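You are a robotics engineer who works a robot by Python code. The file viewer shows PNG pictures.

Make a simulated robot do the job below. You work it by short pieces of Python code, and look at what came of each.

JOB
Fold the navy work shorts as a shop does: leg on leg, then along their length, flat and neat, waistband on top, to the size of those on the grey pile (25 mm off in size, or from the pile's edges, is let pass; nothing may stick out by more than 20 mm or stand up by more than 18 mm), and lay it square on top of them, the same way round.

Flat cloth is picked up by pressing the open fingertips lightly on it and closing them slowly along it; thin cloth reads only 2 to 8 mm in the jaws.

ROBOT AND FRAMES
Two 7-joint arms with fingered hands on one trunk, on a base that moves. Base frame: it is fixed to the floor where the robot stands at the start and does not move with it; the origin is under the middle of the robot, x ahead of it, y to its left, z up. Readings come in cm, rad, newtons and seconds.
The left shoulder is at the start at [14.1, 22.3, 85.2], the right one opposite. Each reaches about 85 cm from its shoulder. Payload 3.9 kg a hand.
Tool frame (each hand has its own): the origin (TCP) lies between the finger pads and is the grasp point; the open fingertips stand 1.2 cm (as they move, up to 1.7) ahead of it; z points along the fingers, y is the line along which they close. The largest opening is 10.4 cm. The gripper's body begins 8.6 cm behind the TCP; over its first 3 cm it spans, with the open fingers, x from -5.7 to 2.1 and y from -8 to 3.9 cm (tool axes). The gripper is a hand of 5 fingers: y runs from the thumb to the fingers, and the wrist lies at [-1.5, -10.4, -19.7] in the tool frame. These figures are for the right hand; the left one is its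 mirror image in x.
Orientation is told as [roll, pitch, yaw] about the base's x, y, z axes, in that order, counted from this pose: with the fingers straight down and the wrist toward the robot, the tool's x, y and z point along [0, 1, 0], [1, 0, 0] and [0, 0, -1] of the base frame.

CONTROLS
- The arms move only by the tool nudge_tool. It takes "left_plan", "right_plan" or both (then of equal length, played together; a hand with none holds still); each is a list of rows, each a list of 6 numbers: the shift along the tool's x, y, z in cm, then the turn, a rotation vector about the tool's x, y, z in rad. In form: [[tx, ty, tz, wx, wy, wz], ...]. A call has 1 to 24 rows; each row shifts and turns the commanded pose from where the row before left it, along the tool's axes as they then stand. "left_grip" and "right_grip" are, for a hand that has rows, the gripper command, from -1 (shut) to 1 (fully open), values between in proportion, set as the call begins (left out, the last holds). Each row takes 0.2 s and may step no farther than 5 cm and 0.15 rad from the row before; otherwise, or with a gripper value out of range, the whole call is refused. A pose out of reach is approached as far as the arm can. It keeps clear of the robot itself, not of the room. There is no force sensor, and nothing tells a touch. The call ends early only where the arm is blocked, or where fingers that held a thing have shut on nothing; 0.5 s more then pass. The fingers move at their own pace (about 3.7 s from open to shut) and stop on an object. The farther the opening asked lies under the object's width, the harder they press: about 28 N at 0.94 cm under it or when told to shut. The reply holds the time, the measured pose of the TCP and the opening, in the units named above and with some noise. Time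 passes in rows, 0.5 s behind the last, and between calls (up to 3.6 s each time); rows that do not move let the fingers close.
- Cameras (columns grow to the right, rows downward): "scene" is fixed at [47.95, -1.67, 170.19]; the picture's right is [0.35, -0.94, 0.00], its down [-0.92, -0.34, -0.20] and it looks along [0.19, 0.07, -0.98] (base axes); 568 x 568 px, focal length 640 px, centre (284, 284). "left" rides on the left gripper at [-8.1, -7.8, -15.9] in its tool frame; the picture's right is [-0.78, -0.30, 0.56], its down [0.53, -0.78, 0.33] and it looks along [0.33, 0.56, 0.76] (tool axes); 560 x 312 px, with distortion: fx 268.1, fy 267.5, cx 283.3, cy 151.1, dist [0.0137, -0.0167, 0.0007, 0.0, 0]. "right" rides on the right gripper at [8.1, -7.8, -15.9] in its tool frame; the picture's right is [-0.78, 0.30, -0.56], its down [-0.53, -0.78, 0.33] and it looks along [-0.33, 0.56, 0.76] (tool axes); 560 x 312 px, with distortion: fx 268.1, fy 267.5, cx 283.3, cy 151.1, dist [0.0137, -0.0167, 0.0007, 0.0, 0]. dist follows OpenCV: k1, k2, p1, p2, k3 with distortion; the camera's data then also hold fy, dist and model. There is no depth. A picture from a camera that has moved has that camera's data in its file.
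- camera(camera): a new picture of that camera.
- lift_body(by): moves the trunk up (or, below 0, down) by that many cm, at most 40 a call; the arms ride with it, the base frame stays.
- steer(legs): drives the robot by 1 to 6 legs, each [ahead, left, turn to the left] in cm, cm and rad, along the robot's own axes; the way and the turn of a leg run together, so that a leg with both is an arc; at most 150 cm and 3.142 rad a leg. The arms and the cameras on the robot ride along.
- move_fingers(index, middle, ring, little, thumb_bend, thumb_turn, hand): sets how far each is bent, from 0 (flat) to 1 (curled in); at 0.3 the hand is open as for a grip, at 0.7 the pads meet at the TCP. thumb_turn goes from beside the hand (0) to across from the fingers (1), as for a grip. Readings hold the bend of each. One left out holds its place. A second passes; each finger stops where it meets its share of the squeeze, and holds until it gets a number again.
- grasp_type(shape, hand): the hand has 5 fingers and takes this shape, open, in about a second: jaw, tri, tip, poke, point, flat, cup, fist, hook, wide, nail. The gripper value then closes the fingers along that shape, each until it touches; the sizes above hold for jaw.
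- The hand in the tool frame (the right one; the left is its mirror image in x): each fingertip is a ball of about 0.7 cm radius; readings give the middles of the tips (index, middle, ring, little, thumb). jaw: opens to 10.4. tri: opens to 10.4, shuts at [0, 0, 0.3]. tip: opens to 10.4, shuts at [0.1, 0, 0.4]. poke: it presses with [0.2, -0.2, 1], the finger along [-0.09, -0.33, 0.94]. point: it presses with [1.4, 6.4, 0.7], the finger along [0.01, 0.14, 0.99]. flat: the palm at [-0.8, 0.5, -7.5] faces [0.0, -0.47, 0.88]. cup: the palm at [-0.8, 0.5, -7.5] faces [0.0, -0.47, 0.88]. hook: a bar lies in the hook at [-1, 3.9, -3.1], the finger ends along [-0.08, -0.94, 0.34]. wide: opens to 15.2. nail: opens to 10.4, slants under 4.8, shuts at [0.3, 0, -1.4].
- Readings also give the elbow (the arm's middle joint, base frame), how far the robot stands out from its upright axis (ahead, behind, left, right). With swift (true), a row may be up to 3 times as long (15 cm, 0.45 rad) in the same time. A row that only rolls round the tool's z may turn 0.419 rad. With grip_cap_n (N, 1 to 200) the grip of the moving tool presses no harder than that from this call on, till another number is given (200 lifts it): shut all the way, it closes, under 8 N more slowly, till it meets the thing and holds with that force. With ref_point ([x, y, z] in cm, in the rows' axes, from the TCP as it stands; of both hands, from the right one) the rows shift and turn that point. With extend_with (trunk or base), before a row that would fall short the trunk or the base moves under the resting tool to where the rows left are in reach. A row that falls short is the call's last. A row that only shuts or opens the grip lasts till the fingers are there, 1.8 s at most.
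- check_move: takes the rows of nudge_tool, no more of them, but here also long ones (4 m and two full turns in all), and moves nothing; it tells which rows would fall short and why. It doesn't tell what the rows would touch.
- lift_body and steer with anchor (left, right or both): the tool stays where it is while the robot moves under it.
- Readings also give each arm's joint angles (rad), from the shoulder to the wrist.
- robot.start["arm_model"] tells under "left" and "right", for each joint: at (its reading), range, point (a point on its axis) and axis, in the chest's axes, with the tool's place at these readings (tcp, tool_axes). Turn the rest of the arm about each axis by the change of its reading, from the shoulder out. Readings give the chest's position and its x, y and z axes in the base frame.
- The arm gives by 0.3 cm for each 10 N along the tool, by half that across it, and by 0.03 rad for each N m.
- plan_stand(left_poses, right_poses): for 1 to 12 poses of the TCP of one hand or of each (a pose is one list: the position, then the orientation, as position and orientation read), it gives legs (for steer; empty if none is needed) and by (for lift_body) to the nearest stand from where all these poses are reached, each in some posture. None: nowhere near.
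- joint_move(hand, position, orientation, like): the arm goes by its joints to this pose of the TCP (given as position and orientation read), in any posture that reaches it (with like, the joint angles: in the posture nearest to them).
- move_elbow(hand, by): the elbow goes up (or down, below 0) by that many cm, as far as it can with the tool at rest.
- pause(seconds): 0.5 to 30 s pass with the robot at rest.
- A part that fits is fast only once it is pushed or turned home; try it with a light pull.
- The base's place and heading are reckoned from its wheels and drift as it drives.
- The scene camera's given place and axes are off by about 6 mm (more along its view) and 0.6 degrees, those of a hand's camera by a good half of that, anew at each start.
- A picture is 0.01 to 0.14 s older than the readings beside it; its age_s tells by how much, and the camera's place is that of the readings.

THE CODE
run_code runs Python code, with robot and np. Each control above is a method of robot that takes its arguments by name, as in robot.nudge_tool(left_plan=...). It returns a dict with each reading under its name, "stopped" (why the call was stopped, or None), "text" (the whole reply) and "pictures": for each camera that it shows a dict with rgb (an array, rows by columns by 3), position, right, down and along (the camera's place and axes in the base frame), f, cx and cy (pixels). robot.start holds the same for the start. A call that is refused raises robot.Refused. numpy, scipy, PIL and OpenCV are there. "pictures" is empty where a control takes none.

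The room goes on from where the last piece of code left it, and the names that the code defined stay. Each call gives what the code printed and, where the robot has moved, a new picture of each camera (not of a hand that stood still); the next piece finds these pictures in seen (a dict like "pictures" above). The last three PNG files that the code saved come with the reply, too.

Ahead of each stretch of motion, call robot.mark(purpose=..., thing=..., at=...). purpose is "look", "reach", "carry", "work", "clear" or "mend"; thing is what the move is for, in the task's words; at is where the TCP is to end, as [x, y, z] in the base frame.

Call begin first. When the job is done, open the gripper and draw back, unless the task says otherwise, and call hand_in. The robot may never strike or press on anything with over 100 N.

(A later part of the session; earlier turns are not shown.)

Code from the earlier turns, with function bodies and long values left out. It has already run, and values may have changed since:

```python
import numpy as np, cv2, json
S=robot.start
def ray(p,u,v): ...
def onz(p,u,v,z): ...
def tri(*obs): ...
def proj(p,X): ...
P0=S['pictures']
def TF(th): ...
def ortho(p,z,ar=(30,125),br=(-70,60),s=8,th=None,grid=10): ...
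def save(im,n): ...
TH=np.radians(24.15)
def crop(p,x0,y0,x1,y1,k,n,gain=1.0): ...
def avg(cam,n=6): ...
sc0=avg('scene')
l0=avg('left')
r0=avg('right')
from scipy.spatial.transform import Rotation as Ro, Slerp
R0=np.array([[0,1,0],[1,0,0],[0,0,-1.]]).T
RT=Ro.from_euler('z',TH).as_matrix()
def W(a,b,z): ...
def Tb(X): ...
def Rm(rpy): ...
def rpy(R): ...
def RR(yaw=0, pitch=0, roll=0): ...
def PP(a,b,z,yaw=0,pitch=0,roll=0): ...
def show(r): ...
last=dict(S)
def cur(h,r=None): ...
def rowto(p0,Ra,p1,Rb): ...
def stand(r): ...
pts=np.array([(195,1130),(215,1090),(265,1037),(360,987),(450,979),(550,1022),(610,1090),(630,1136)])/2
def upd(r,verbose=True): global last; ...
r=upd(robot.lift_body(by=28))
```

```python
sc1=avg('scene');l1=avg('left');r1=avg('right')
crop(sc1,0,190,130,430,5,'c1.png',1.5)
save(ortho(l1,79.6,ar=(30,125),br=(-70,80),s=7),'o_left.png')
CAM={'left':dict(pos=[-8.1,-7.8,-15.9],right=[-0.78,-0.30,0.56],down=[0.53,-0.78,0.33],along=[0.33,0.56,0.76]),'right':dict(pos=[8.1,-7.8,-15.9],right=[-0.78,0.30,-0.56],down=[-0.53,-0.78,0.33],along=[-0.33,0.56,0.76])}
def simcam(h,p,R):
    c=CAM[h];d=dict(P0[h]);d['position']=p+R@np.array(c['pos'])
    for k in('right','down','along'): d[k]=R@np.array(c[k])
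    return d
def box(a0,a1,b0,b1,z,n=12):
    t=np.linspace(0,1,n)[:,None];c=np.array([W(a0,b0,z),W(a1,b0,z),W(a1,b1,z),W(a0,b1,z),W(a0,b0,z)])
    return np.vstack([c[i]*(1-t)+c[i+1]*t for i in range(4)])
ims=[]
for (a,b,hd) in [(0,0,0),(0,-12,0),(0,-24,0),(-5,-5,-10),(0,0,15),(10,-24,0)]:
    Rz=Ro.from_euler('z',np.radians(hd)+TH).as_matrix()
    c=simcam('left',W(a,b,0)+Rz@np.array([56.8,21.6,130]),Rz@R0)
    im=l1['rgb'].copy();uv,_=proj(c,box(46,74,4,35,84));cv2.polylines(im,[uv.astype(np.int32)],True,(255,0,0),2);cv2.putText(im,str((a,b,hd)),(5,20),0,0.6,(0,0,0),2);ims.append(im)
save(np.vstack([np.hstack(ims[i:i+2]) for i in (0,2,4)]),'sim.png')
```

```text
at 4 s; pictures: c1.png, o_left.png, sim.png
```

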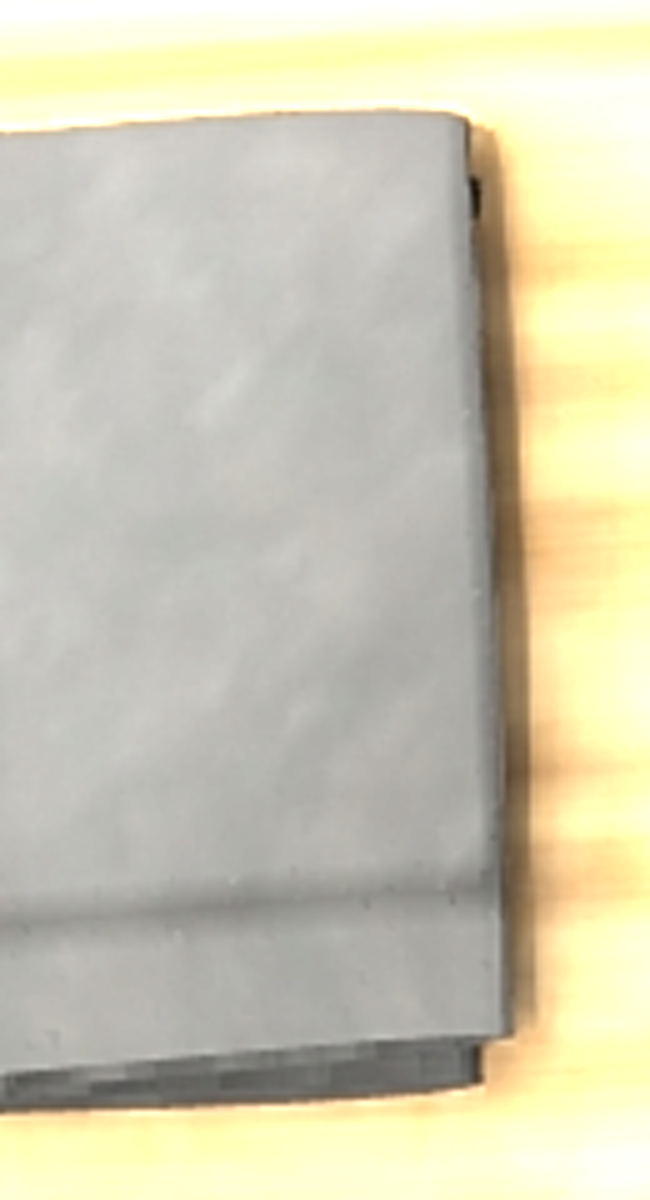

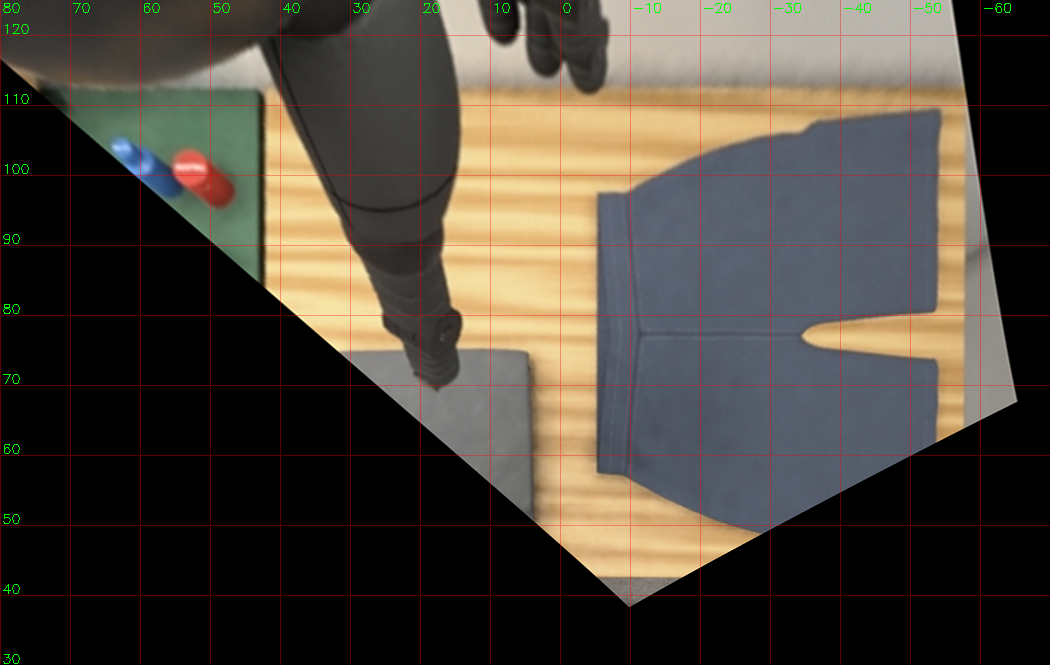

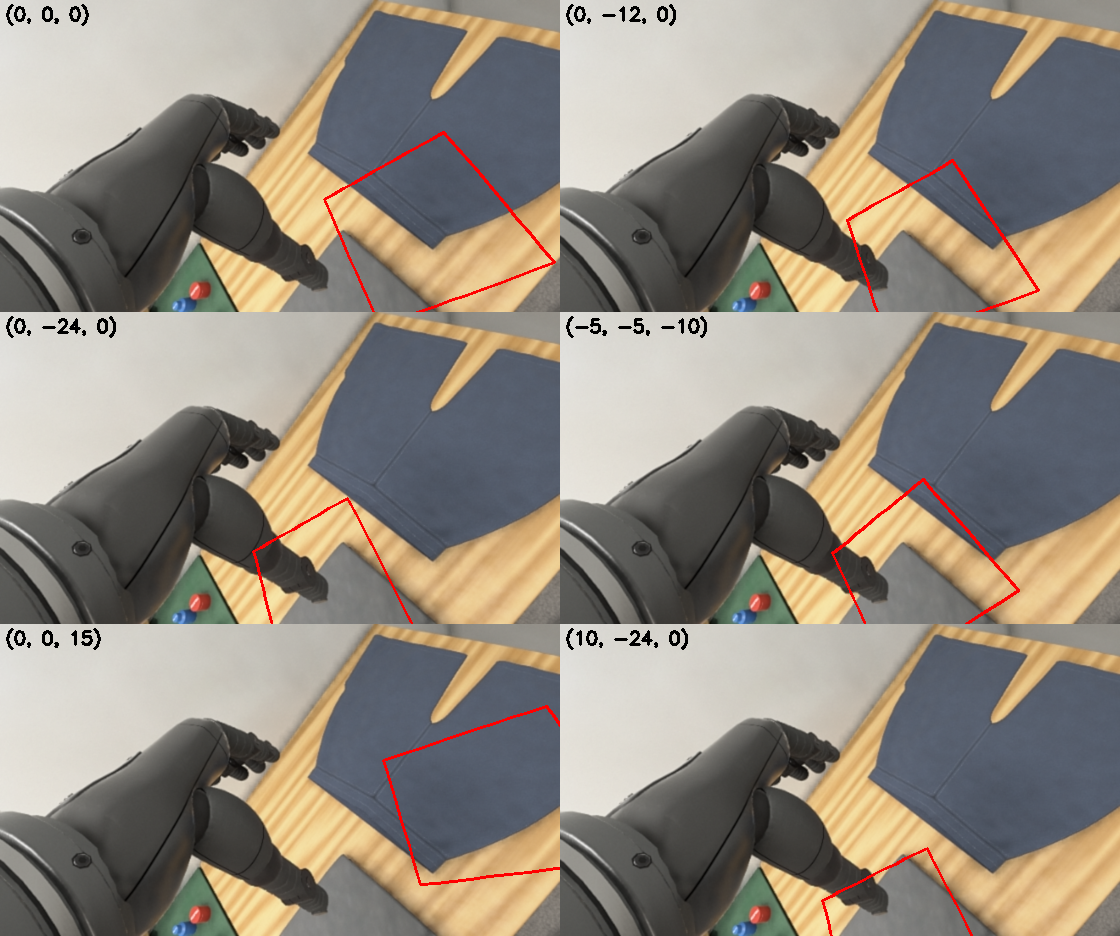

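```python
robot.mark(purpose='reach',thing='navy work shorts',at=[float(x) for x in W(54.2,27.4,130)])
r=upd(robot.steer(legs=[[0,0,0.53]]))
l2=avg('left');r2=avg('right')
crop(l2,320,70,560,312,4,'c1.png',1.3)
save(ortho(l2,83,ar=(35,90),br=(-10,50),s=16,grid=5),'o_left.png')
```

```text
left abz [ 53.9   27.42 130.05] roll/pitch/yaw [-0.11 -0.11  6.33] w 10.36 q [1.897, 0.497, -0.935, 1.211, 1.1, -1.862, 0.545] elbow [ 25.73  39.53 128.  ]
right abz [ 47.75 -16.32 130.13] roll/pitch/yaw [-0.11 -0.11  6.27] w 10.36 q [2.068, 0.749, -1.138, 1.649, -1.689, 1.887, -2.29] elbow [ 28.78 -40.41 130.4 ]
t 6.2 base [-0.02 -0.15] 6.7 chest [ -1.83  -0.27 118.36] [0.0301, 0.017, 0.9994] travel [-29.8, 9.3] out [64.0, 37.0, 44.0, 51.0] stopped None
at 6 s; pictures: scene, right, left, c1.png, o_left.png
```

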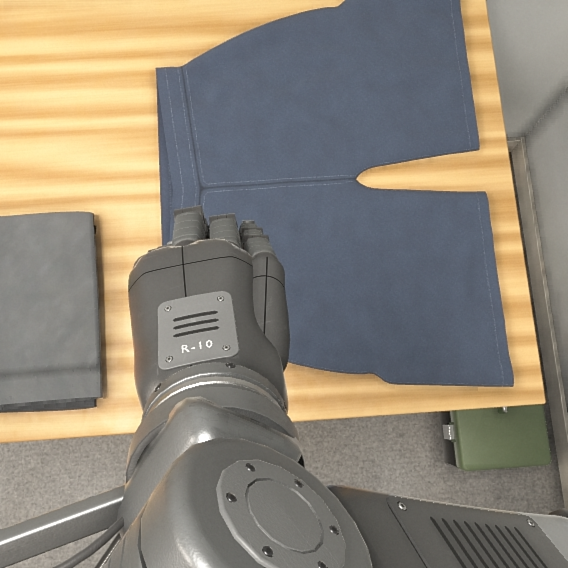

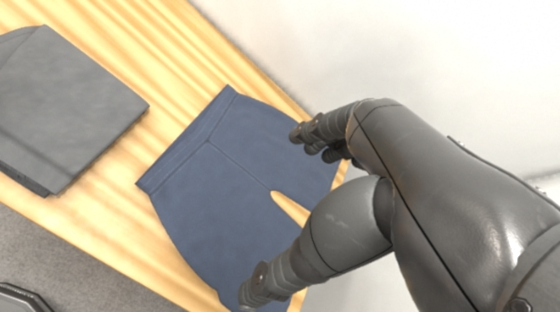

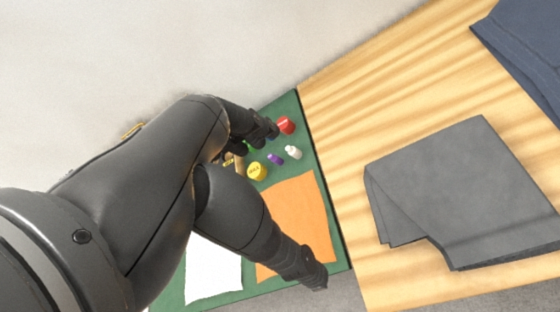

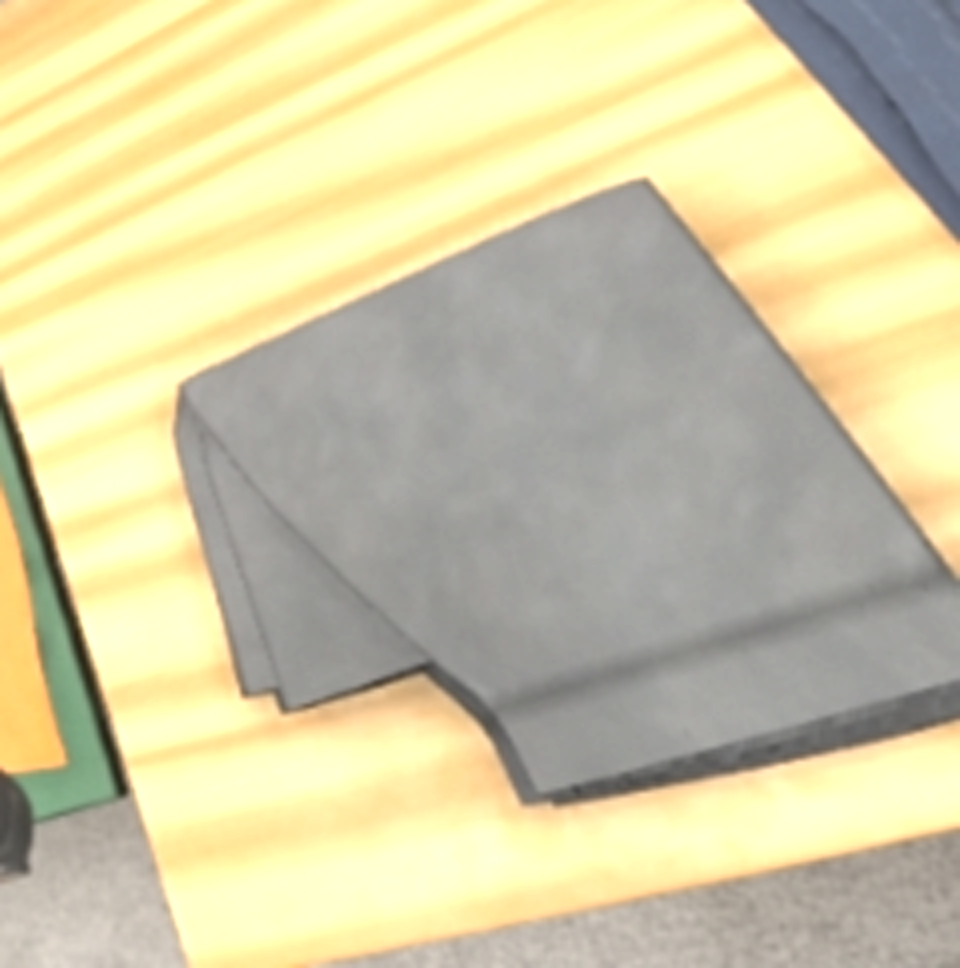

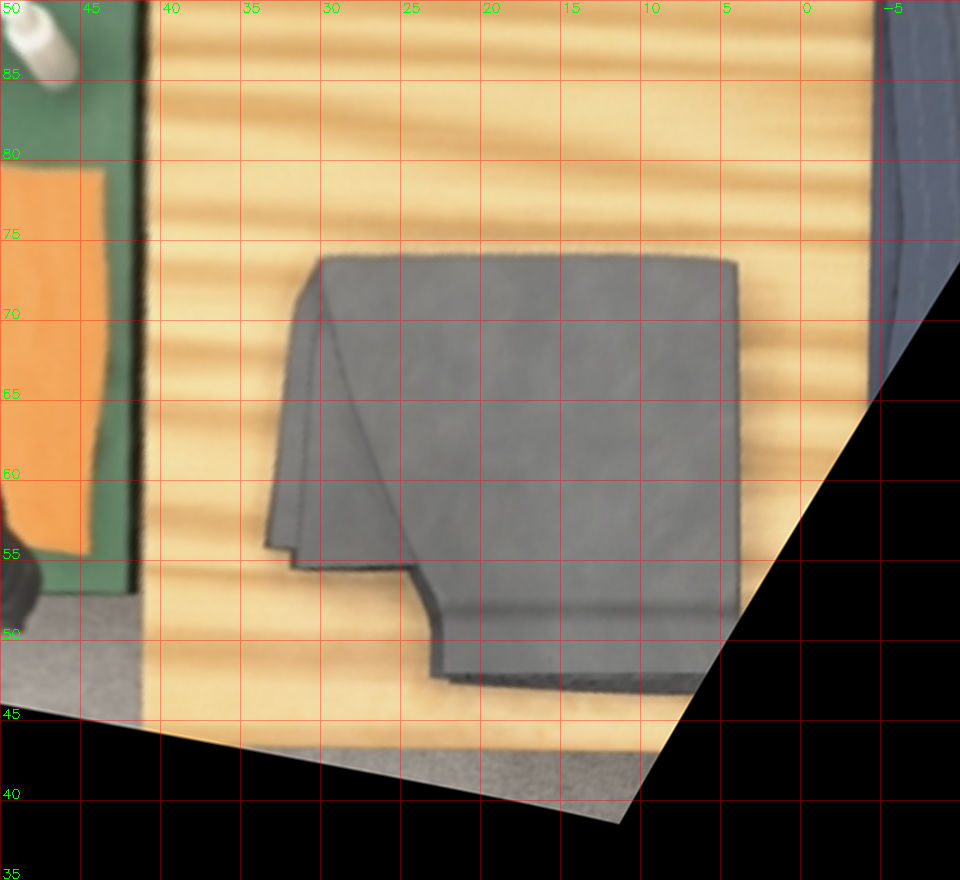

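```python
crop(r2,0,10,260,220,4,'c1.png',1.3)
crop(l1,280,0,560,312,3,'c2.png',1.2)
crop(l2,440,0,560,312,3,'c3.png',1.2)
```

```text
at 6 s; pictures: c1.png, c2.png, c3.png
```

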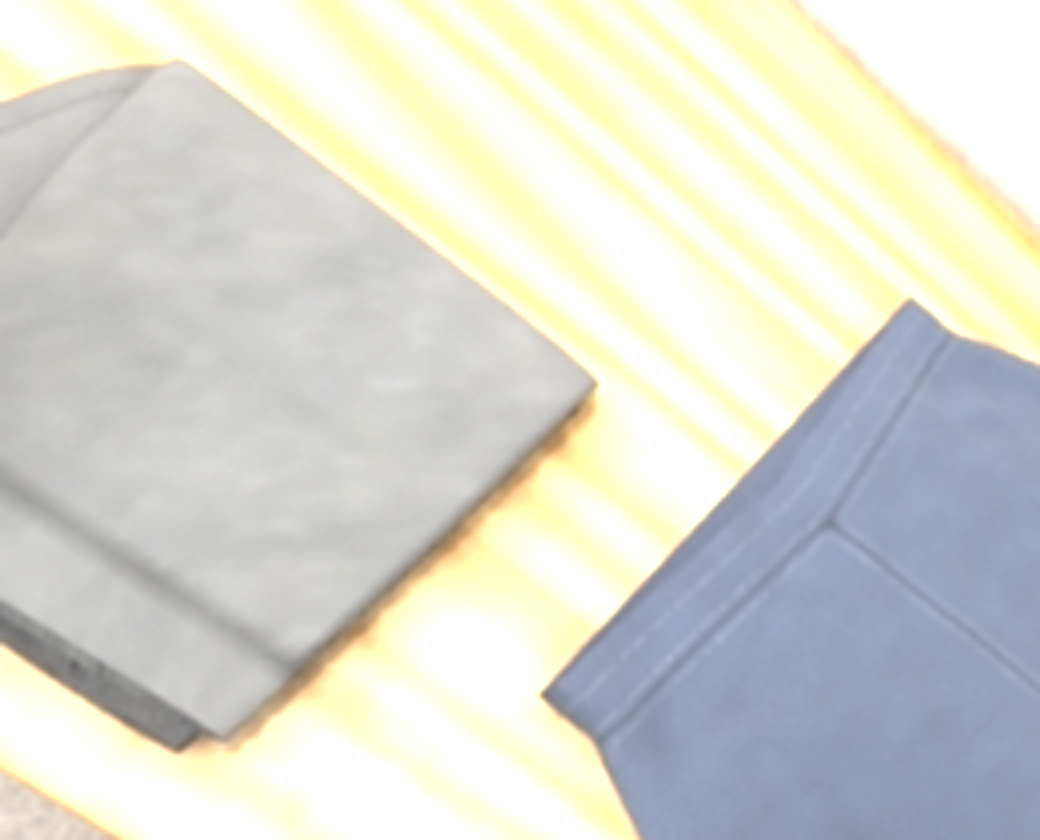

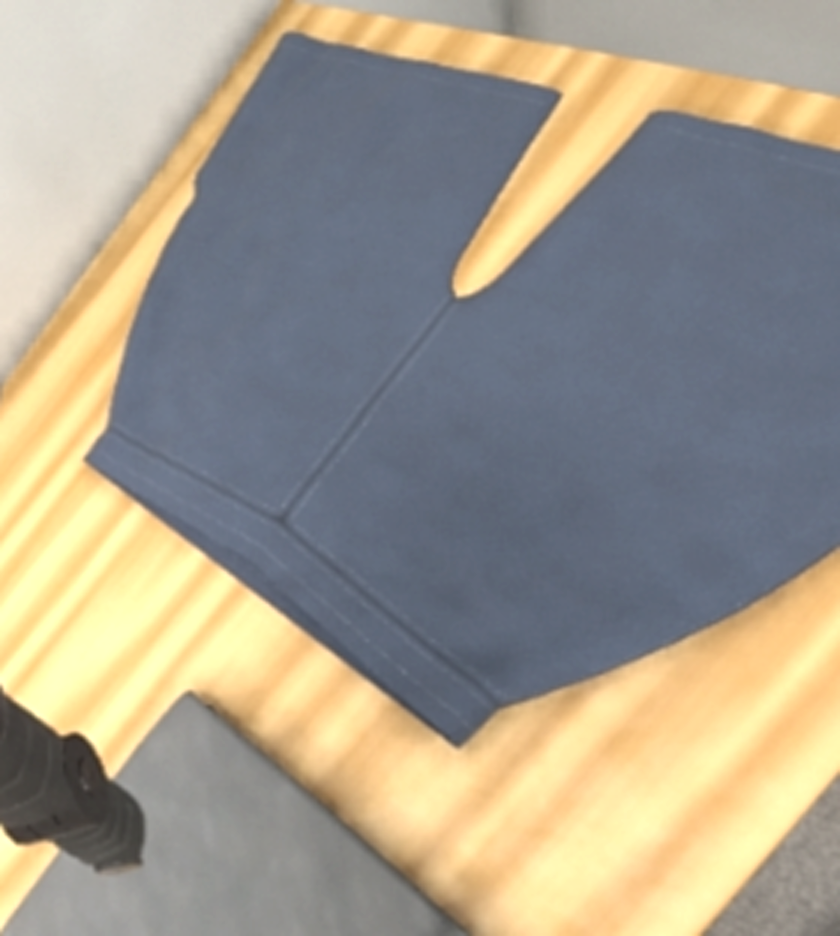

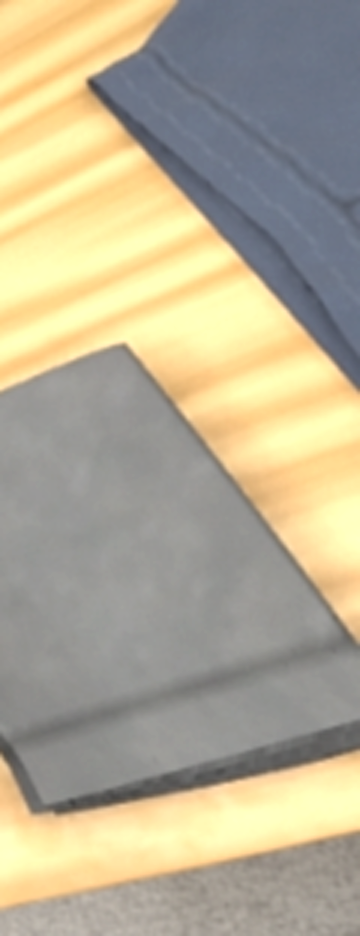

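```python
crop(r1,0,0,260,230,4,'c1.png',1.0)
crop(r0,150,0,310,200,5,'c2.png',1.0)
crop(sc1,330,0,568,420,2.5,'c3.png',1.0)
```

```text
at 6 s; pictures: c1.png, c2.png, c3.png
```

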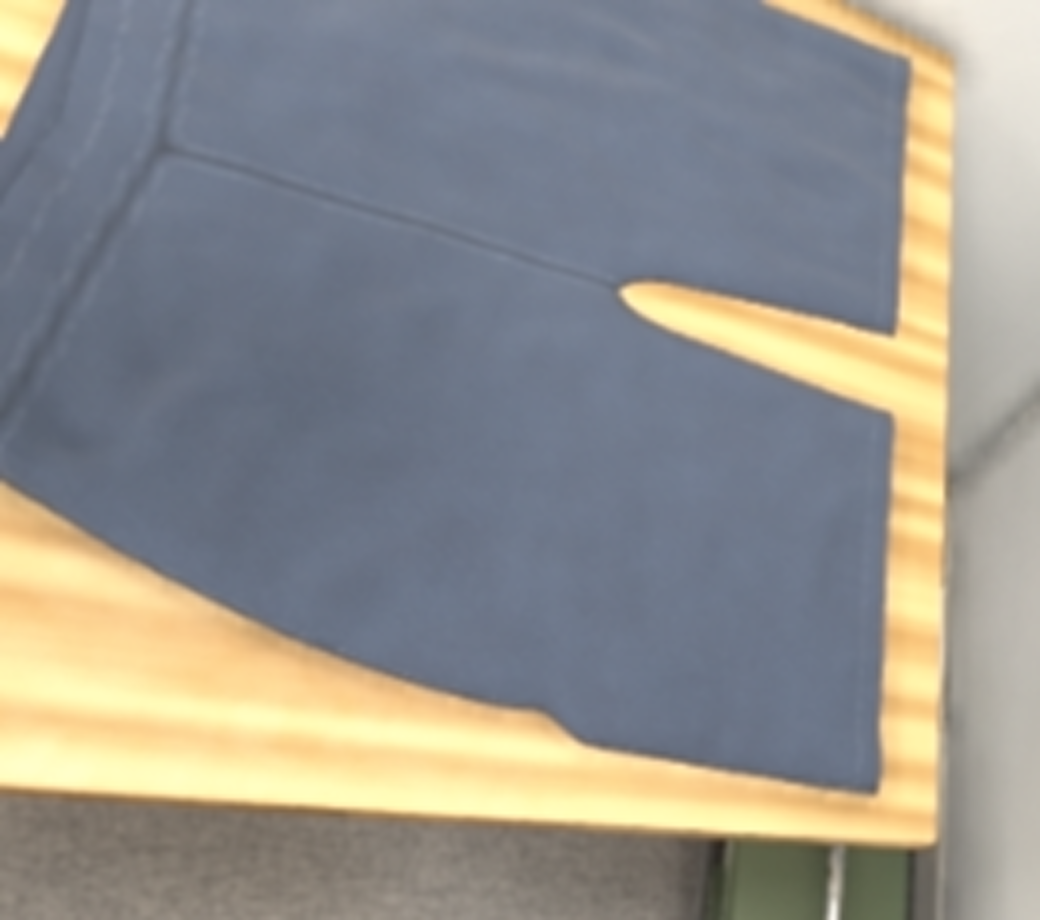

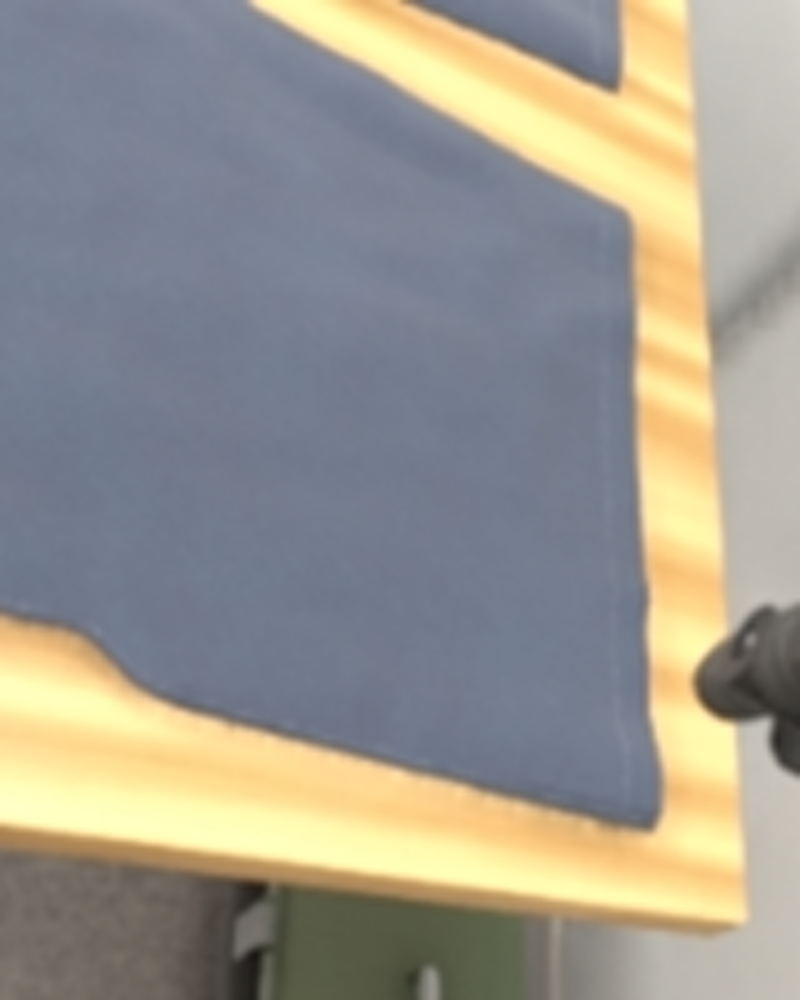

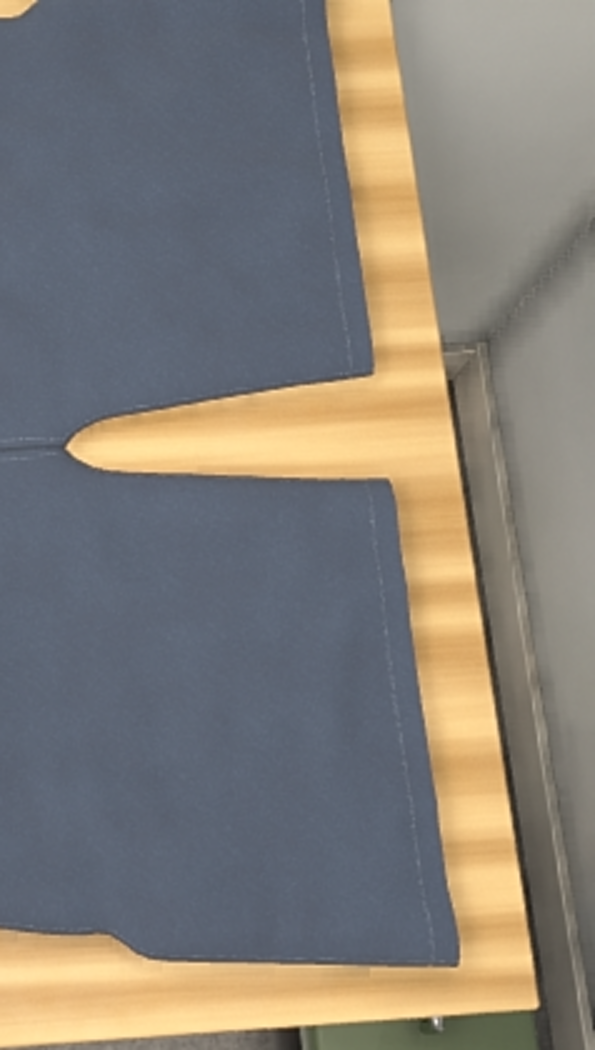

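```python
from scipy.optimize import least_squares
def C(d,x0=0,y0=0,k=1): return {n:(x0+u/k,y0+v/k) for n,(u,v) in d.items()}
views=[]  # (picture, camera, stand, obs)
o=C(dict(WN=(329,646),WF=(312,135),BN=(387,648),BF=(364,133),SE=(404,376)),k=2)
o.update(C(dict(CR=(65,448),HN=(459,966),IN=(391,479),IF=(374,375),TC=(540,1008),NO=(112,934)),330,0,2.5))
o.update(C(dict(PF=(467,118),PN=(508,1035),PL=(482,1082)),0,190,5))
views.append((sc1,'scene',0,o))
o=C(dict(WN=(807,475),CR=(818,35),SE=(652,259),BN=(850,430),BF=(514,193)),k=2);o.update(C(dict(PF=(388,127)),180,180,4));views.append((l0,'left',0,o))
views.append((r0,'right',0,C(dict(HN=(659,832),TC=(747,921),IN=(632,210),IF=(621,94),NO=(85,630)),150,0,5)))
views.append((l1,'left',0,C(dict(WN=(459,747),WF=(86,459),BN=(500,706),BF=(108,427),SE=(284,518),CR=(457,296),HF=(286,32),IF=(562,93),IN=(655,111),PF=(191,691)),280,0,3)))
views.append((r1,'right',0,C(dict(SE=(163,150),CR=(618,291),HN=(879,795),TC=(937,843),IN=(894,415),IF=(896,336),HF=(910,60),NO=(545,711)),0,0,4)))
views.append((r2,'right',1,C(dict(WN=(542,694),WF=(911,299),BN=(599,741),BF=(953,334),SE=(833,522),PF=(597,384),PN=(228,738),PL=(180,752),PG=(180,62)),0,10,4)))
o=C(dict(WF=(88,80),BF=(143,50),PF=(125,344)),440,0,3);o.update(C(dict(PG=(182,386)),320,70,4));views.append((l2,'left',1,o))
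flat=['WN','WF','BN','BF','SE','CR','HN','IN','IF','HF','NO']
def corr(p,m,dr=None):
    Rc=np.array([p['right'],p['down'],p['along']],float).T
    pos=np.array(p['position'],float)+Rc@m[:3];Rc=Rc@Ro.from_rotvec(m[3:]).as_matrix()
    if dr is not None:
        Rz=Ro.from_euler('z',dr[2]).as_matrix();pos=Rz@pos+[dr[0],dr[1],0];Rc=Rz@Rc
    q=dict(p);q['position']=pos;q['right'],q['down'],q['along']=Rc.T;return q
def bundle(views,nst,dsig=(0.4,0.4,0.01)):
    names=sorted({n for v in views for n in v[3]})
    X0=[]
    for n in names:
        v=[v for v in views if n in v[3]][0];X0.append(onz(v[0],*v[3][n],80))
    def unpack(x):
        M=dict(scene=x[0:6],left=x[6:12],right=x[12:18]);D=[np.zeros(3)]+[x[19+3*i:22+3*i] for i in range(nst)]
        return M,x[18],D,dict(zip(names,x[19+3*nst:].reshape(-1,3)))
    def res(x):
        M,zc,D,X=unpack(x);R=[]
        for p,c,s,o in views:
            q=corr(p,M[c],D[s]);ns=list(o);uv,_=proj(q,np.array([X[n] for n in ns]));R+=list(((uv-np.array([o[n] for n in ns]))/0.6).ravel())
        R+=list(M['scene']/[.4,.4,.8,.007,.007,.007])+list(M['left']/[.2,.2,.35,.004,.004,.004])+list(M['right']/[.2,.2,.35,.004,.004,.004])
        for d in D[1:]: R+=list(d/np.array(dsig))
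        R+=[(X[n][2]-zc)/0.15 for n in flat if n in X]
        return np.array(R)
    x0=np.r_[np.zeros(18),80,np.zeros(3*nst),np.ravel(X0)]
    s=least_squares(res,x0,loss='soft_l1');cov=np.linalg.inv(s.jac.T@s.jac)
    M,zc,D,X=unpack(s.x);print('rms',np.sqrt(np.mean(s.fun**2)),'cloth z',zc,'+-',cov[18,18]**.5)
    return M,zc,D,X
M,zc,D,X=bundle(views,1)
for k in M: print(k,M[k][:3],np.degrees(M[k][3:]))
print(D[1]*[1,1,57.3])
for n in X: print(n,Tb(X[n]))
q=corr(l2,M['left'],D[1])
for n,uv,z in [('hem outer low',(243,694),80.2),('hem outer up',(283,711),81.5),('waist outer',(533,797),82.5),('hem/side',(428,662),82)]:
    print(n,Tb(onz(q,320+uv[0]/4,70+uv[1]/4,z)))
```

```text
rms 0.5989303261187223 cloth z 80.73491557330021 +- 0.4300381503547341
scene [-0.34 -0.05 -0.15] [-0.32  0.18  0.24]
left [ 0.   -0.05 -0.94] [-0.28  0.01  0.17]
right [-0.08  0.01  0.42] [ 0.18  0.24 -0.04]
[-0.19 -0.14  0.64]
BF [96.05 -9.31 80.78]
BN [56.29 -9.1  80.72]
CR [ 76.04 -34.08  80.67]
HF [107.86 -53.43  80.76]
HN [ 44.27 -53.04  80.79]
IF [ 79.28 -52.99  80.7 ]
IN [ 72.61 -53.13  80.7 ]
NO [ 47.45 -33.85  80.76]
PF [72.89  4.24 82.52]
PG [73.05 30.78 81.88]
PL [45.86  5.32 78.4 ]
PN [46.98  3.65 81.77]
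SE [ 76.21 -11.36  80.74]
TC [ 41.66 -57.37  80.11]
WF [96.16 -5.29 80.7 ]
WN [56.64 -5.17 80.76]
hem outer low [55.05 34.56 80.2 ]
hem outer up [53.45 32.52 81.5 ]
waist outer [46.64 22.87 82.5 ]
hem/side [53.64 24.58 82.  ]
at 6 s; pictures: none, as the robot has not moved
```

```python
AM=S['arm_model']
def fk(h,q,full=False):
    m=AM[h];R=np.eye(3);t=np.zeros(3);pts=[];axs=[]
    for i in range(7):
        ax=np.array(m['axis'][i]);ax=ax/np.linalg.norm(ax);pt=np.array(m['point'][i])
        pts.append(R@pt+t);axs.append(R@ax)
        Ri=Ro.from_rotvec(ax*(q[i]-m['at'][i])).as_matrix()
        t=R@(pt-Ri@pt)+t;R=R@Ri
    p=R@np.array(m['tcp'])+t;Rt=R@np.array(m['tool_axes']).T
    return (p,Rt,np.array(pts),np.array(axs)) if full else (p,Rt)
def chest(r=None):
    r=r or last;return np.array(r['chest position']),np.array(r['chest axes']).T
cp,cR=chest()
for h in('left','right'):
    p,R=fk(h,last[h+'_joint angles']);print(cp+cR@p,last[h+'_position'])
def chest_at(a,b,hd):
    Rz=Ro.from_euler('z',np.radians(hd)+TH).as_matrix()
    return W(a,b,0)+Rz@np.array([-1.6,0,118.35]),Rz@Ro.from_euler('y',0.0348).as_matrix()
def ik(h,P,R,ch,q0):
    cp,cR=ch;Pt=cR.T@(P-cp);Rt=cR.T@R;rg=np.array(AM[h]['range']);mid=rg.mean(1);half=(rg[:,1]-rg[:,0])/2
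    q=np.array(q0,float)
    for it in range(80):
        p,Rr,pts,axs=fk(h,q,True)
        e=np.r_[(Pt-p)/30,Ro.from_matrix(Rt@Rr.T).as_rotvec()]
        J=np.vstack([np.cross(axs,p-pts).T/30,axs.T])
        Ji=J.T@np.linalg.inv(J@J.T+1e-3*np.eye(6));g=-((q-mid)/half)**5*0.3
        dq=Ji@e+(np.eye(7)-Ji@J)@g;dq*=min(1,0.3/np.abs(dq).max());q=np.clip(q+dq,rg[:,0],rg[:,1])
    p,Rr,pts,axs=fk(h,q,True)
    return q,np.linalg.norm(Pt-p),np.min(half-np.abs(q-mid)),Tb(cp+cR@pts[3])
def trial(h,st,poses,q0=None):
    q=q0 if q0 is not None else last[h+'_joint angles']
    for ps in poses:
        q,e,mg,el=ik(h,W(*ps[:3]),RR(*ps[3:]),chest_at(*st),q);print(h[0],st,ps,'q',q,'err %.1f margin %.2f'%(e,mg),'elbow',el.round(0))
    return q
qr=trial('right',(8,-25,6),[(47,-50,81.8,0,0),(76,-50,109,0,0)])
qr=trial('right',(39,-25,6),[(76,-50,109,0,0),(104,-50,83,0,0),(104,-50,83,0,15)],qr)
ql=trial('left',(8,-25,6),[(59,-8,81.8,0,0),(76,-8,98,0,0)])
ql=trial('left',(39,-25,6),[(76,-8,98,0,0),(92,-8,83,0,0),(92,-8,83,0,25)],ql)
for st in [(39,-25,6),(39,-25,-15),(37,-20,-30),(35,-10,-45)]:
    trial('right',st,[(80,-33,90,-45,0),(80,-33,82,-90,0),(80,-33,110,-90,0)],qr)
    trial('left',st,[(101.5,-32,90,-45,0),(101.5,-32,82,-90,0),(101.5,-32,110,-90,0)],ql)
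qs=corr(sc1,M['scene'])
print('floor corner',Tb(onz(qs,512,152,0)),'board top',[Tb(onz(qs,523.5,137.5,z)) for z in (6,8,10)])
```

```text
[ 37.63  46.89 130.24] [37.97, 47.07, 130.05]
[ 49.95   4.4  130.24] [50.25, 4.64, 130.13]
r (8, -25, 6) (47, -50, 81.8, 0, 0) q [ 0.62  1.29 -1.16  2.29 -2.77  1.12 -1.8 ] err 0.0 margin 0.09 elbow [ 22. -77. 110.]
r (8, -25, 6) (76, -50, 109, 0, 0) q [ 1.85  0.76 -1.66  1.19 -1.78  1.16 -2.55] err 0.0 margin 0.45 elbow [ 39. -65. 124.]
r (39, -25, 6) (76, -50, 109, 0, 0) q [ 1.84  1.41 -1.34  2.46 -1.77  1.57 -2.01] err 0.0 margin 0.05 elbow [ 54. -78. 120.]
r (39, -25, 6) (104, -50, 83, 0, 0) q [ 1.41  0.8  -1.76  1.29 -2.16  0.75 -2.21] err 0.0 margin 0.71 elbow [ 69. -66. 113.]
r (39, -25, 6) (104, -50, 83, 0, 15) q [ 1.41  0.65 -1.67  0.99 -1.78  0.96 -2.61] err 0.0 margin 0.40 elbow [ 72. -62. 113.]
l (8, -25, 6) (59, -8, 81.8, 0, 0) q [ 0.97  0.6  -1.24  1.72  0.52 -1.21  1.02] err 0.0 margin 0.79 elbow [ 29.  17. 102.]
l (8, -25, 6) (76, -8, 98, 0, 0) q [ 1.45  0.26 -1.24  0.94  0.94 -1.16  0.58] err 0.0 margin 0.66 elbow [ 39.   7. 114.]
l (39, -25, 6) (76, -8, 98, 0, 0) q [ 1.6   0.86 -1.59  2.38  0.92 -1.47  1.46] err 0.0 margin 0.13 elbow [ 59.  23. 118.]
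l (39, -25, 6) (92, -8, 83, 0, 0) q [ 1.05  0.58 -1.3   1.65  0.58 -1.18  1.02] err 0.0 margin 0.82 elbow [ 61.  16. 104.]
l (39, -25, 6) (92, -8, 83, 0, 25) q [ 1.28  0.41 -1.44  1.23  1.15 -1.32  0.73] err 0.0 margin 0.69 elbow [ 67.  12. 109.]
r (39, -25, 6) (80, -33, 90, -45, 0) q [ 1.85  0.33 -2.12  2.07 -1.92  1.61 -0.49] err 0.0 margin 0.40 elbow [ 75. -53. 125.]
r (39, -25, 6) (80, -33, 82, -90, 0) q [ 1.61  0.2  -2.11  1.65 -1.62  1.68 -0.01] err 0.0 margin 0.33 elbow [ 76. -48. 117.]
r (39, -25, 6) (80, -33, 110, -90, 0) q [ 2.33  0.21 -2.11  1.72 -1.05  1.83 -0.29] err 0.0 margin 0.17 elbow [ 69. -50. 139.]
l (39, -25, 6) (101.5, -32, 90, -45, 0) q [ 1.35 -0.15 -1.29  0.67  1.24 -0.93 -0.13] err 0.0 margin 0.25 elbow [ 70.  -6. 111.]
l (39, -25, 6) (101.5, -32, 82, -90, 0) q [ 1.22 -0.26 -1.06  0.33  1.49 -1.17 -1.31] err 6.7 margin 0.15 elbow [ 69.  -9. 107.]
l (39, -25, 6) (101.5, -32, 110, -90, 0) q [ 1.67 -0.26 -0.95  0.33  1.57 -1.5  -1.07] err 4.8 margin 0.14 elbow [ 71.  -9. 122.]
r (39, -25, -15) (80, -33, 90, -45, 0) q [ 1.8  -0.02 -2.03  1.79 -1.95  1.54 -0.75] err 0.0 margin 0.39 elbow [ 67. -53. 124.]
r (39, -25, -15) (80, -33, 82, -90, 0) q [ 1.53 -0.19 -2.04  1.31 -1.71  1.72 -0.3 ] err 0.0 margin 0.21 elbow [ 68. -48. 115.]
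r (39, -25, -15) (80, -33, 110, -90, 0) q [ 2.27 -0.17 -1.99  1.39 -1.12  1.82 -0.55] err 0.0 margin 0.18 elbow [ 62. -47. 137.]
l (39, -25, -15) (101.5, -32, 90, -45, 0) q [ 1.22  0.46 -1.19  1.28  1.03 -1.03  0.26] err 0.0 margin 0.86 elbow [ 77.   1. 108.]
l (39, -25, -15) (101.5, -32, 82, -90, 0) q [ 1.15  0.2  -0.93  0.63  1.47 -1.18 -1.14] err 0.0 margin 0.59 elbow [ 77.  -7. 105.]
l (39, -25, -15) (101.5, -32, 110, -90, 0) q [ 1.63  0.29 -1.1   0.76  1.72 -1.48 -0.82] err 0.0 margin 0.52 elbow [ 80.  -5. 120.]
r (37, -20, -30) (80, -33, 90, -45, 0) q [ 1.72 -0.12 -1.95  1.6  -2.06  1.46 -1.05] err 0.0 margin 0.28 elbow [ 58. -51. 121.]
r (37, -20, -30) (80, -33, 82, -90, 0) q [ 1.44 -0.36 -1.97  1.06 -1.91  1.73 -0.61] err 0.0 margin 0.05 elbow [ 60. -44. 113.]
r (37, -20, -30) (80, -33, 110, -90, 0) q [ 2.19 -0.33 -1.92  1.15 -1.29  1.83 -0.81] err 0.0 margin 0.07 elbow [ 56. -42. 134.]
l (37, -20, -30) (101.5, -32, 90, -45, 0) q [ 1.19  0.7  -1.17  1.39  0.99 -1.04  0.42] err 0.0 margin 0.97 elbow [ 81.   3. 108.]
l (37, -20, -30) (101.5, -32, 82, -90, 0) q [ 1.05  0.49 -0.87  0.86  1.46 -1.13 -0.97] err 0.0 margin 0.82 elbow [ 79.  -3. 104.]
l (37, -20, -30) (101.5, -32, 110, -90, 0) q [ 1.61  0.58 -1.12  0.96  1.71 -1.44 -0.67] err 0.0 margin 0.57 elbow [ 83.  -2. 119.]
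r (35, -10, -45) (80, -33, 90, -45, 0) q [ 1.63 -0.17 -1.88  1.36 -2.15  1.3  -1.43] err 0.0 margin 0.23 elbow [ 49. -44. 118.]
r (35, -10, -45) (80, -33, 82, -90, 0) q [ 1.36 -0.4  -1.9   0.76 -2.13  1.61 -1.  ] err 5.5 margin 0.00 elbow [ 51. -37. 110.]
r (35, -10, -45) (80, -33, 110, -90, 0) q [ 2.05 -0.4  -1.83  0.85 -1.55  1.79 -1.17] err 2.8 margin 0.00 elbow [ 50. -36. 131.]
l (35, -10, -45) (101.5, -32, 90, -45, 0) q [ 1.18  0.81 -1.15  1.34  0.95 -1.04  0.55] err 0.0 margin 0.97 elbow [ 84.   5. 109.]
l (35, -10, -45) (101.5, -32, 82, -90, 0) q [ 1.02  0.6  -0.79  0.83  1.43 -1.08 -0.87] err 0.0 margin 0.79 elbow [ 81.  -0. 104.]
l (35, -10, -45) (101.5, -32, 110, -90, 0) q [ 1.61  0.72 -1.1   0.93  1.64 -1.41 -0.59] err 0.0 margin 0.60 elbow [ 85.   0. 119.]
floor corner [110.49 -91.     0.  ] board top [array([112.09, -92.29,   6.  ]), array([111.25, -91.42,   8.  ]), array([110.41, -90.55,  10.  ])]
at 6 s; pictures: none, as the robot has not moved
```

```python
def stand(r):
    if r.get('legs') is None: return 'None'
    x=np.array(last['robot x, y, heading'][:2]);h=last['robot x, y, heading'][2]
    for l in r['legs']:
        x=x+np.array([[np.cos(h),-np.sin(h)],[np.sin(h),np.cos(h)]])@np.array(l[:2]);h+=l[2]
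    t=Tb([x[0],x[1],0]);return 'a %.1f b %.1f head %.0f by %s'%(t[0],t[1],np.degrees(h-TH),r['by'])
for a in (92,96,100,103,106):
    for b in (-30,-20,5):
        r=robot.plan_stand(left_poses=[PP(a,b+21,84)],right_poses=[PP(a,b-21,84)])
        print(a,b,stand(r))
print(stand(robot.plan_stand(left_poses=[PP(101.5,-32,82,-90)],right_poses=[PP(80,-32,82,-90)])))
print(stand(robot.plan_stand(left_poses=[PP(92,-8,83)],right_poses=[PP(103.5,-50,83)])))
```

```text
92 -30 a 39.0 b -10.7 head 7 by 0.0
92 -20 a 38.1 b -3.2 head 7 by 0.0
92 5 a 29.8 b 3.4 head 7 by -10.0
96 -30 a 39.9 b -18.1 head 7 by 0.0
96 -20 a 39.0 b -10.7 head 7 by 0.0
96 5 a 38.1 b -3.2 head 7 by 0.0
100 -30 a 40.7 b -25.6 head 7 by 0.0
100 -20 a 40.7 b -25.6 head 7 by 0.0
100 5 a 42.9 b 20.0 head 7 by 0.0
103 -30 a 40.7 b -25.6 head 7 by 0.0
103 -20 a 40.7 b -25.6 head 7 by 0.0
103 5 a 42.9 b 20.0 head 7 by 0.0
106 -30 a 40.7 b -25.6 head 7 by 0.0
106 -20 a 40.7 b -25.6 head 7 by 0.0
106 5 a 42.9 b 20.0 head 7 by 0.0
a 39.9 b -18.1 head -23 by 0.0
a 40.7 b -25.6 head 7 by 0.0
at 6 s; pictures: scene
```

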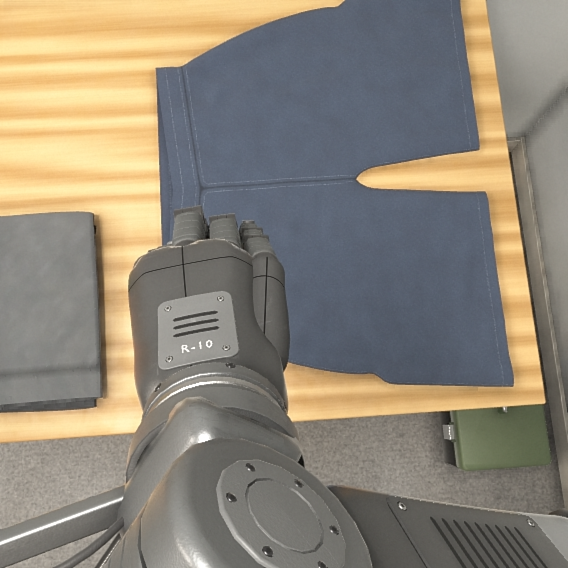

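```python
def leg_to(a,b,hd):
    x=last['robot x, y, heading'];dth=np.radians(hd)+TH-x[2]
    d=W(a,b,0)[:2]-np.array(x[:2]);c,s=np.cos(x[2]),np.sin(x[2]);d=np.array([[c,s],[-s,c]])@d
    if abs(dth)>1e-3:
        V=np.array([[np.sin(dth),-(1-np.cos(dth))],[1-np.cos(dth),np.sin(dth)]])/dth;d=np.linalg.solve(V,d)
    return [float(d[0]),float(d[1]),float(dth)]
qr=trial('right',(13,-19.5,-13),[(47,-50,81.8,0,0),(76,-50,109,0,0)])
qr=trial('right',(41,-26,-13),[(76,-50,109,0,0),(103.5,-50,83,0,0),(80,-33,82,-90,0)],qr)
ql=trial('left',(13,-19.5,-13),[(59,-8,81.8,0,0),(76,-8,98,0,0)])
ql=trial('left',(41,-26,-13),[(76,-8,98,0,0),(92,-8,83,0,0),(101.5,-32,82,-90,0)],ql)
L=leg_to(13,-19.5,-13);print(L)
robot.mark(purpose='reach',thing='navy work shorts, near leg',at=[float(x) for x in W(52.8,-50.5,130)])
r=upd(robot.steer(legs=[L]))
```

```text
r (13, -19.5, -13) (47, -50, 81.8, 0, 0) q [ 0.89  1.12 -1.36  2.18 -2.64  1.   -2.08] err 0.0 margin 0.23 elbow [ 16. -72. 108.]
r (13, -19.5, -13) (76, -50, 109, 0, 0) q [ 1.81  0.42 -1.61  0.99 -1.67  1.1  -2.76] err 0.0 margin 0.25 elbow [ 37. -60. 124.]
r (41, -26, -13) (76, -50, 109, 0, 0) q [ 1.96  0.97 -1.56  2.29 -1.8   1.38 -2.  ] err 0.0 margin 0.22 elbow [ 51. -78. 125.]
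r (41, -26, -13) (103.5, -50, 83, 0, 0) q [ 1.45  0.3  -1.84  1.   -1.98  0.69 -2.39] err 0.0 margin 0.61 elbow [ 67. -63. 113.]
r (41, -26, -13) (80, -33, 82, -90, 0) q [ 1.56 -0.17 -2.06  1.41 -1.67  1.72 -0.2 ] err 0.0 margin 0.23 elbow [ 71. -48. 116.]
l (13, -19.5, -13) (59, -8, 81.8, 0, 0) q [ 0.81  0.93 -1.24  2.13  0.38 -1.42  1.42] err 0.0 margin 0.38 elbow [ 41.  23. 104.]
l (13, -19.5, -13) (76, -8, 98, 0, 0) q [ 1.46  0.81 -1.38  1.63  0.92 -1.33  1.07] err 0.0 margin 0.68 elbow [ 48.  18. 115.]
l (41, -26, -13) (76, -8, 98, 0, 0) q [ 1.39  1.37 -1.37  2.51  0.9  -1.6   1.55] err 7.1 margin 0.00 elbow [ 63.  24. 117.]
l (41, -26, -13) (92, -8, 83, 0, 0) q [ 0.85  1.08 -1.19  2.02  0.52 -1.21  1.28] err 0.0 margin 0.49 elbow [ 67.  20. 107.]
l (41, -26, -13) (101.5, -32, 82, -90, 0) q [ 1.12  0.25 -0.99  0.78  1.49 -1.17 -1.06] err 0.0 margin 0.65 elbow [ 78.  -5. 104.]
[14.132775533039503, -18.698062618902416, -0.3443957884026323]
left abz [ 72.72 -12.44 130.06] roll/pitch/yaw [  0.    -0.11 -13.72] w 10.36 q [1.897, 0.497, -0.935, 1.211, 1.1, -1.862, 0.545] elbow [ 50.44   8.62 128.  ]
right abz [ 51.93 -51.41 130.12] roll/pitch/yaw [  0.    -0.11 -13.84] w 10.36 q [2.068, 0.749, -1.138, 1.649, -1.688, 1.887, -2.288] elbow [ 25.85 -67.48 130.4 ]
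t 8.6 base [ 12.72 -19.68] -13.8 chest [ 10.9  -19.33 118.36] [0.0343, 0.0057, 0.9994] travel [-29.8, 9.3] out [64.0, 37.0, 44.0, 51.0] stopped None
at 9 s; pictures: scene, right, left
```

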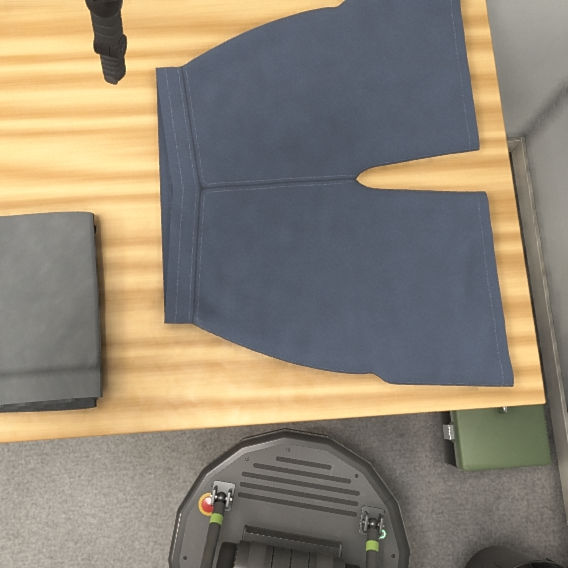

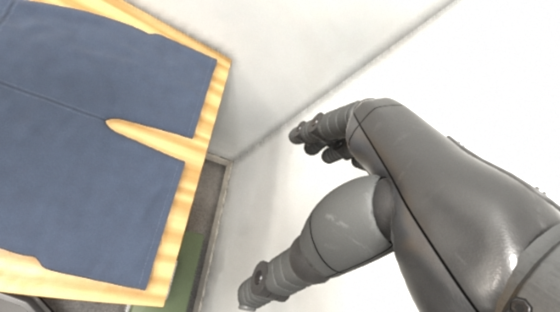

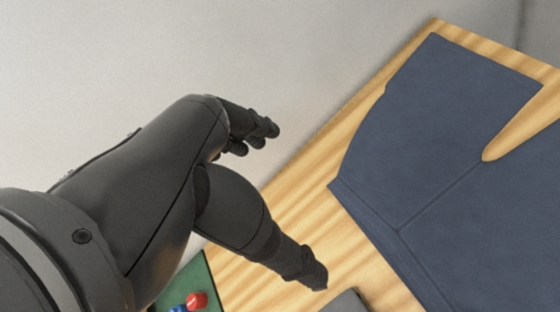

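```python
l3=avg('left');r3=avg('right')
cmd={}
def sync(hs=('left','right')):
    for h in hs: cmd[h]=cur(h)
def mkrows(h,poses):
    p,R=cmd[h];rows=[]
    for P,Q in poses:
        rows.append(rowto(p,R,P,Q));p,R=np.array(P),Q
    return rows
def path(h,wps,n,ease=True,smooth=True):
    """n poses through waypoints (a,b,z,yaw,pitch,roll) in the table frame, from the commanded pose"""
    from scipy.interpolate import PchipInterpolator,interp1d
    p,R=cmd[h];e=np.degrees(rpy(RT.T@R))
    K=np.array([list(Tb(p))+[e[2],e[1],e[0]]]+[list(w)+[0]*(6-len(w)) for w in wps],float)
    d=np.maximum(np.linalg.norm(np.diff(K[:,:3],axis=0),axis=1),np.linalg.norm(np.diff(K[:,3:],axis=0),axis=1)*0.5)+1e-3
    s=np.r_[0,np.cumsum(d)]/d.sum()
    f=PchipInterpolator(s,K,axis=0) if smooth and len(K)>2 else interp1d(s,K,axis=0,fill_value='extrapolate')
    t=np.arange(1,n+1)/n
    if ease: t=0.5*t+0.5*(0.5-0.5*np.cos(np.pi*t))
    return [(W(*k[:3]),RR(*k[3:])) for k in f(t)]
def play(L=None,Rr=None,lg=None,rg=None,check=False,verbose=True,**kw):
    a={}
    if L is not None: a['left_plan']=mkrows('left',L)
    if Rr is not None: a['right_plan']=mkrows('right',Rr)
    if check:
        print('max step',[(np.linalg.norm(np.array(v)[:,:3],axis=1).max().round(2),np.linalg.norm(np.array(v)[:,3:],axis=1).max().round(3)) for v in a.values()])
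        t=robot.check_move(**a)['text'];print(t);return t
    if lg is not None: a['left_grip']=lg
    if rg is not None: a['right_grip']=rg
    r=robot.nudge_tool(**a,**kw)
    if L is not None: cmd['left']=L[-1]
    if Rr is not None: cmd['right']=Rr[-1]
    upd(r,verbose)
    for h in('left','right'):
        if h+'_plan' in a: print(h,'meas-cmd',Tb(cur(h)[0]-cmd[h][0]),'rot',np.degrees(RT.T@Ro.from_matrix(cur(h)[1]@cmd[h][1].T).as_rotvec()),'w',r[h+'_gripper_width'],'bend',r[h+'_bend'],'tips',r[h+'_fingertips'])
    return r
def G(w): return w/5.18-1
sync()
Lp=path('left',[(59.4,-8,87,0,0,0)],15);Rp=path('right',[(47.3,-50,87,0,0,0)],15)
t=play(Lp,Rp,check=True)
if 'every row is in reach' in t:
    robot.mark(purpose='reach',thing='navy work shorts, near leg',at=[float(x) for x in W(47.3,-50,87)])
    r=play(Lp,Rp,G(4.2),G(4.2))
```

```text
max step [(np.float64(3.88), np.float64(0.021)), (np.float64(3.71), np.float64(0.021))]
every row is in reach
left fingertips at the last pose, as now bent (base frame): [[62.9, 18.8, 86.8], [62.3, 20.4, 86.7], [61.7, 22.0, 87.1], [60.8, 23.3, 89.0], [52.0, 14.6, 86.9]]
right fingertips at the last pose, as now bent (base frame): [[68.5, -23.4, 86.8], [69.3, -24.9, 86.7], [70.0, -26.4, 87.1], [70.5, -27.9, 89.0], [58.1, -28.7, 86.9]]
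left abz [59.29 -7.99 87.13] roll/pitch/yaw [-0.11  0.   -0.14] w 4.2 q [0.96, 0.981, -1.243, 2.206, 0.525, -1.485, 1.417] elbow [ 41.82  23.11 107.  ]
right abz [ 47.16 -49.99  87.13] roll/pitch/yaw [-0.    0.23 -0.03] w 4.17 q [1.201, 1.136, -1.538, 2.236, -2.475, 1.049, -2.063] elbow [ 16.34 -73.3  112.3 ]
t 12.7 base [ 12.72 -19.66] -13.8 chest [ 10.74 -19.23 118.38] [0.0327, 0.0059, 0.9994] travel [-29.8, 9.3] out [49.0, 37.0, 55.0, 58.0] stopped None
left meas-cmd [-0.11  0.01  0.13] rot [-0.11  0.   -0.14] w 4.2 bend [0.54, 0.54, 0.54, 0.54, 0.54, 1.0] tips [[-0.55, 2.83, 0.39], [1.09, 2.8, 0.4], [2.75, 2.89, 0.06], [4.24, 3.07, -1.15], [0.06, -2.89, 0.27]]
right meas-cmd [-0.14  0.01  0.13] rot [ 0.    0.23 -0.03] w 4.17 bend [0.54, 0.54, 0.54, 0.53, 0.54, 1.0] tips [[0.61, 2.79, 0.47], [-1.1, 2.8, 0.42], [-2.73, 2.91, 0.0], [-4.34, 3.08, -1.22], [0.02, -2.84, 0.37]]
at 13 s; pictures: scene, right, left
```

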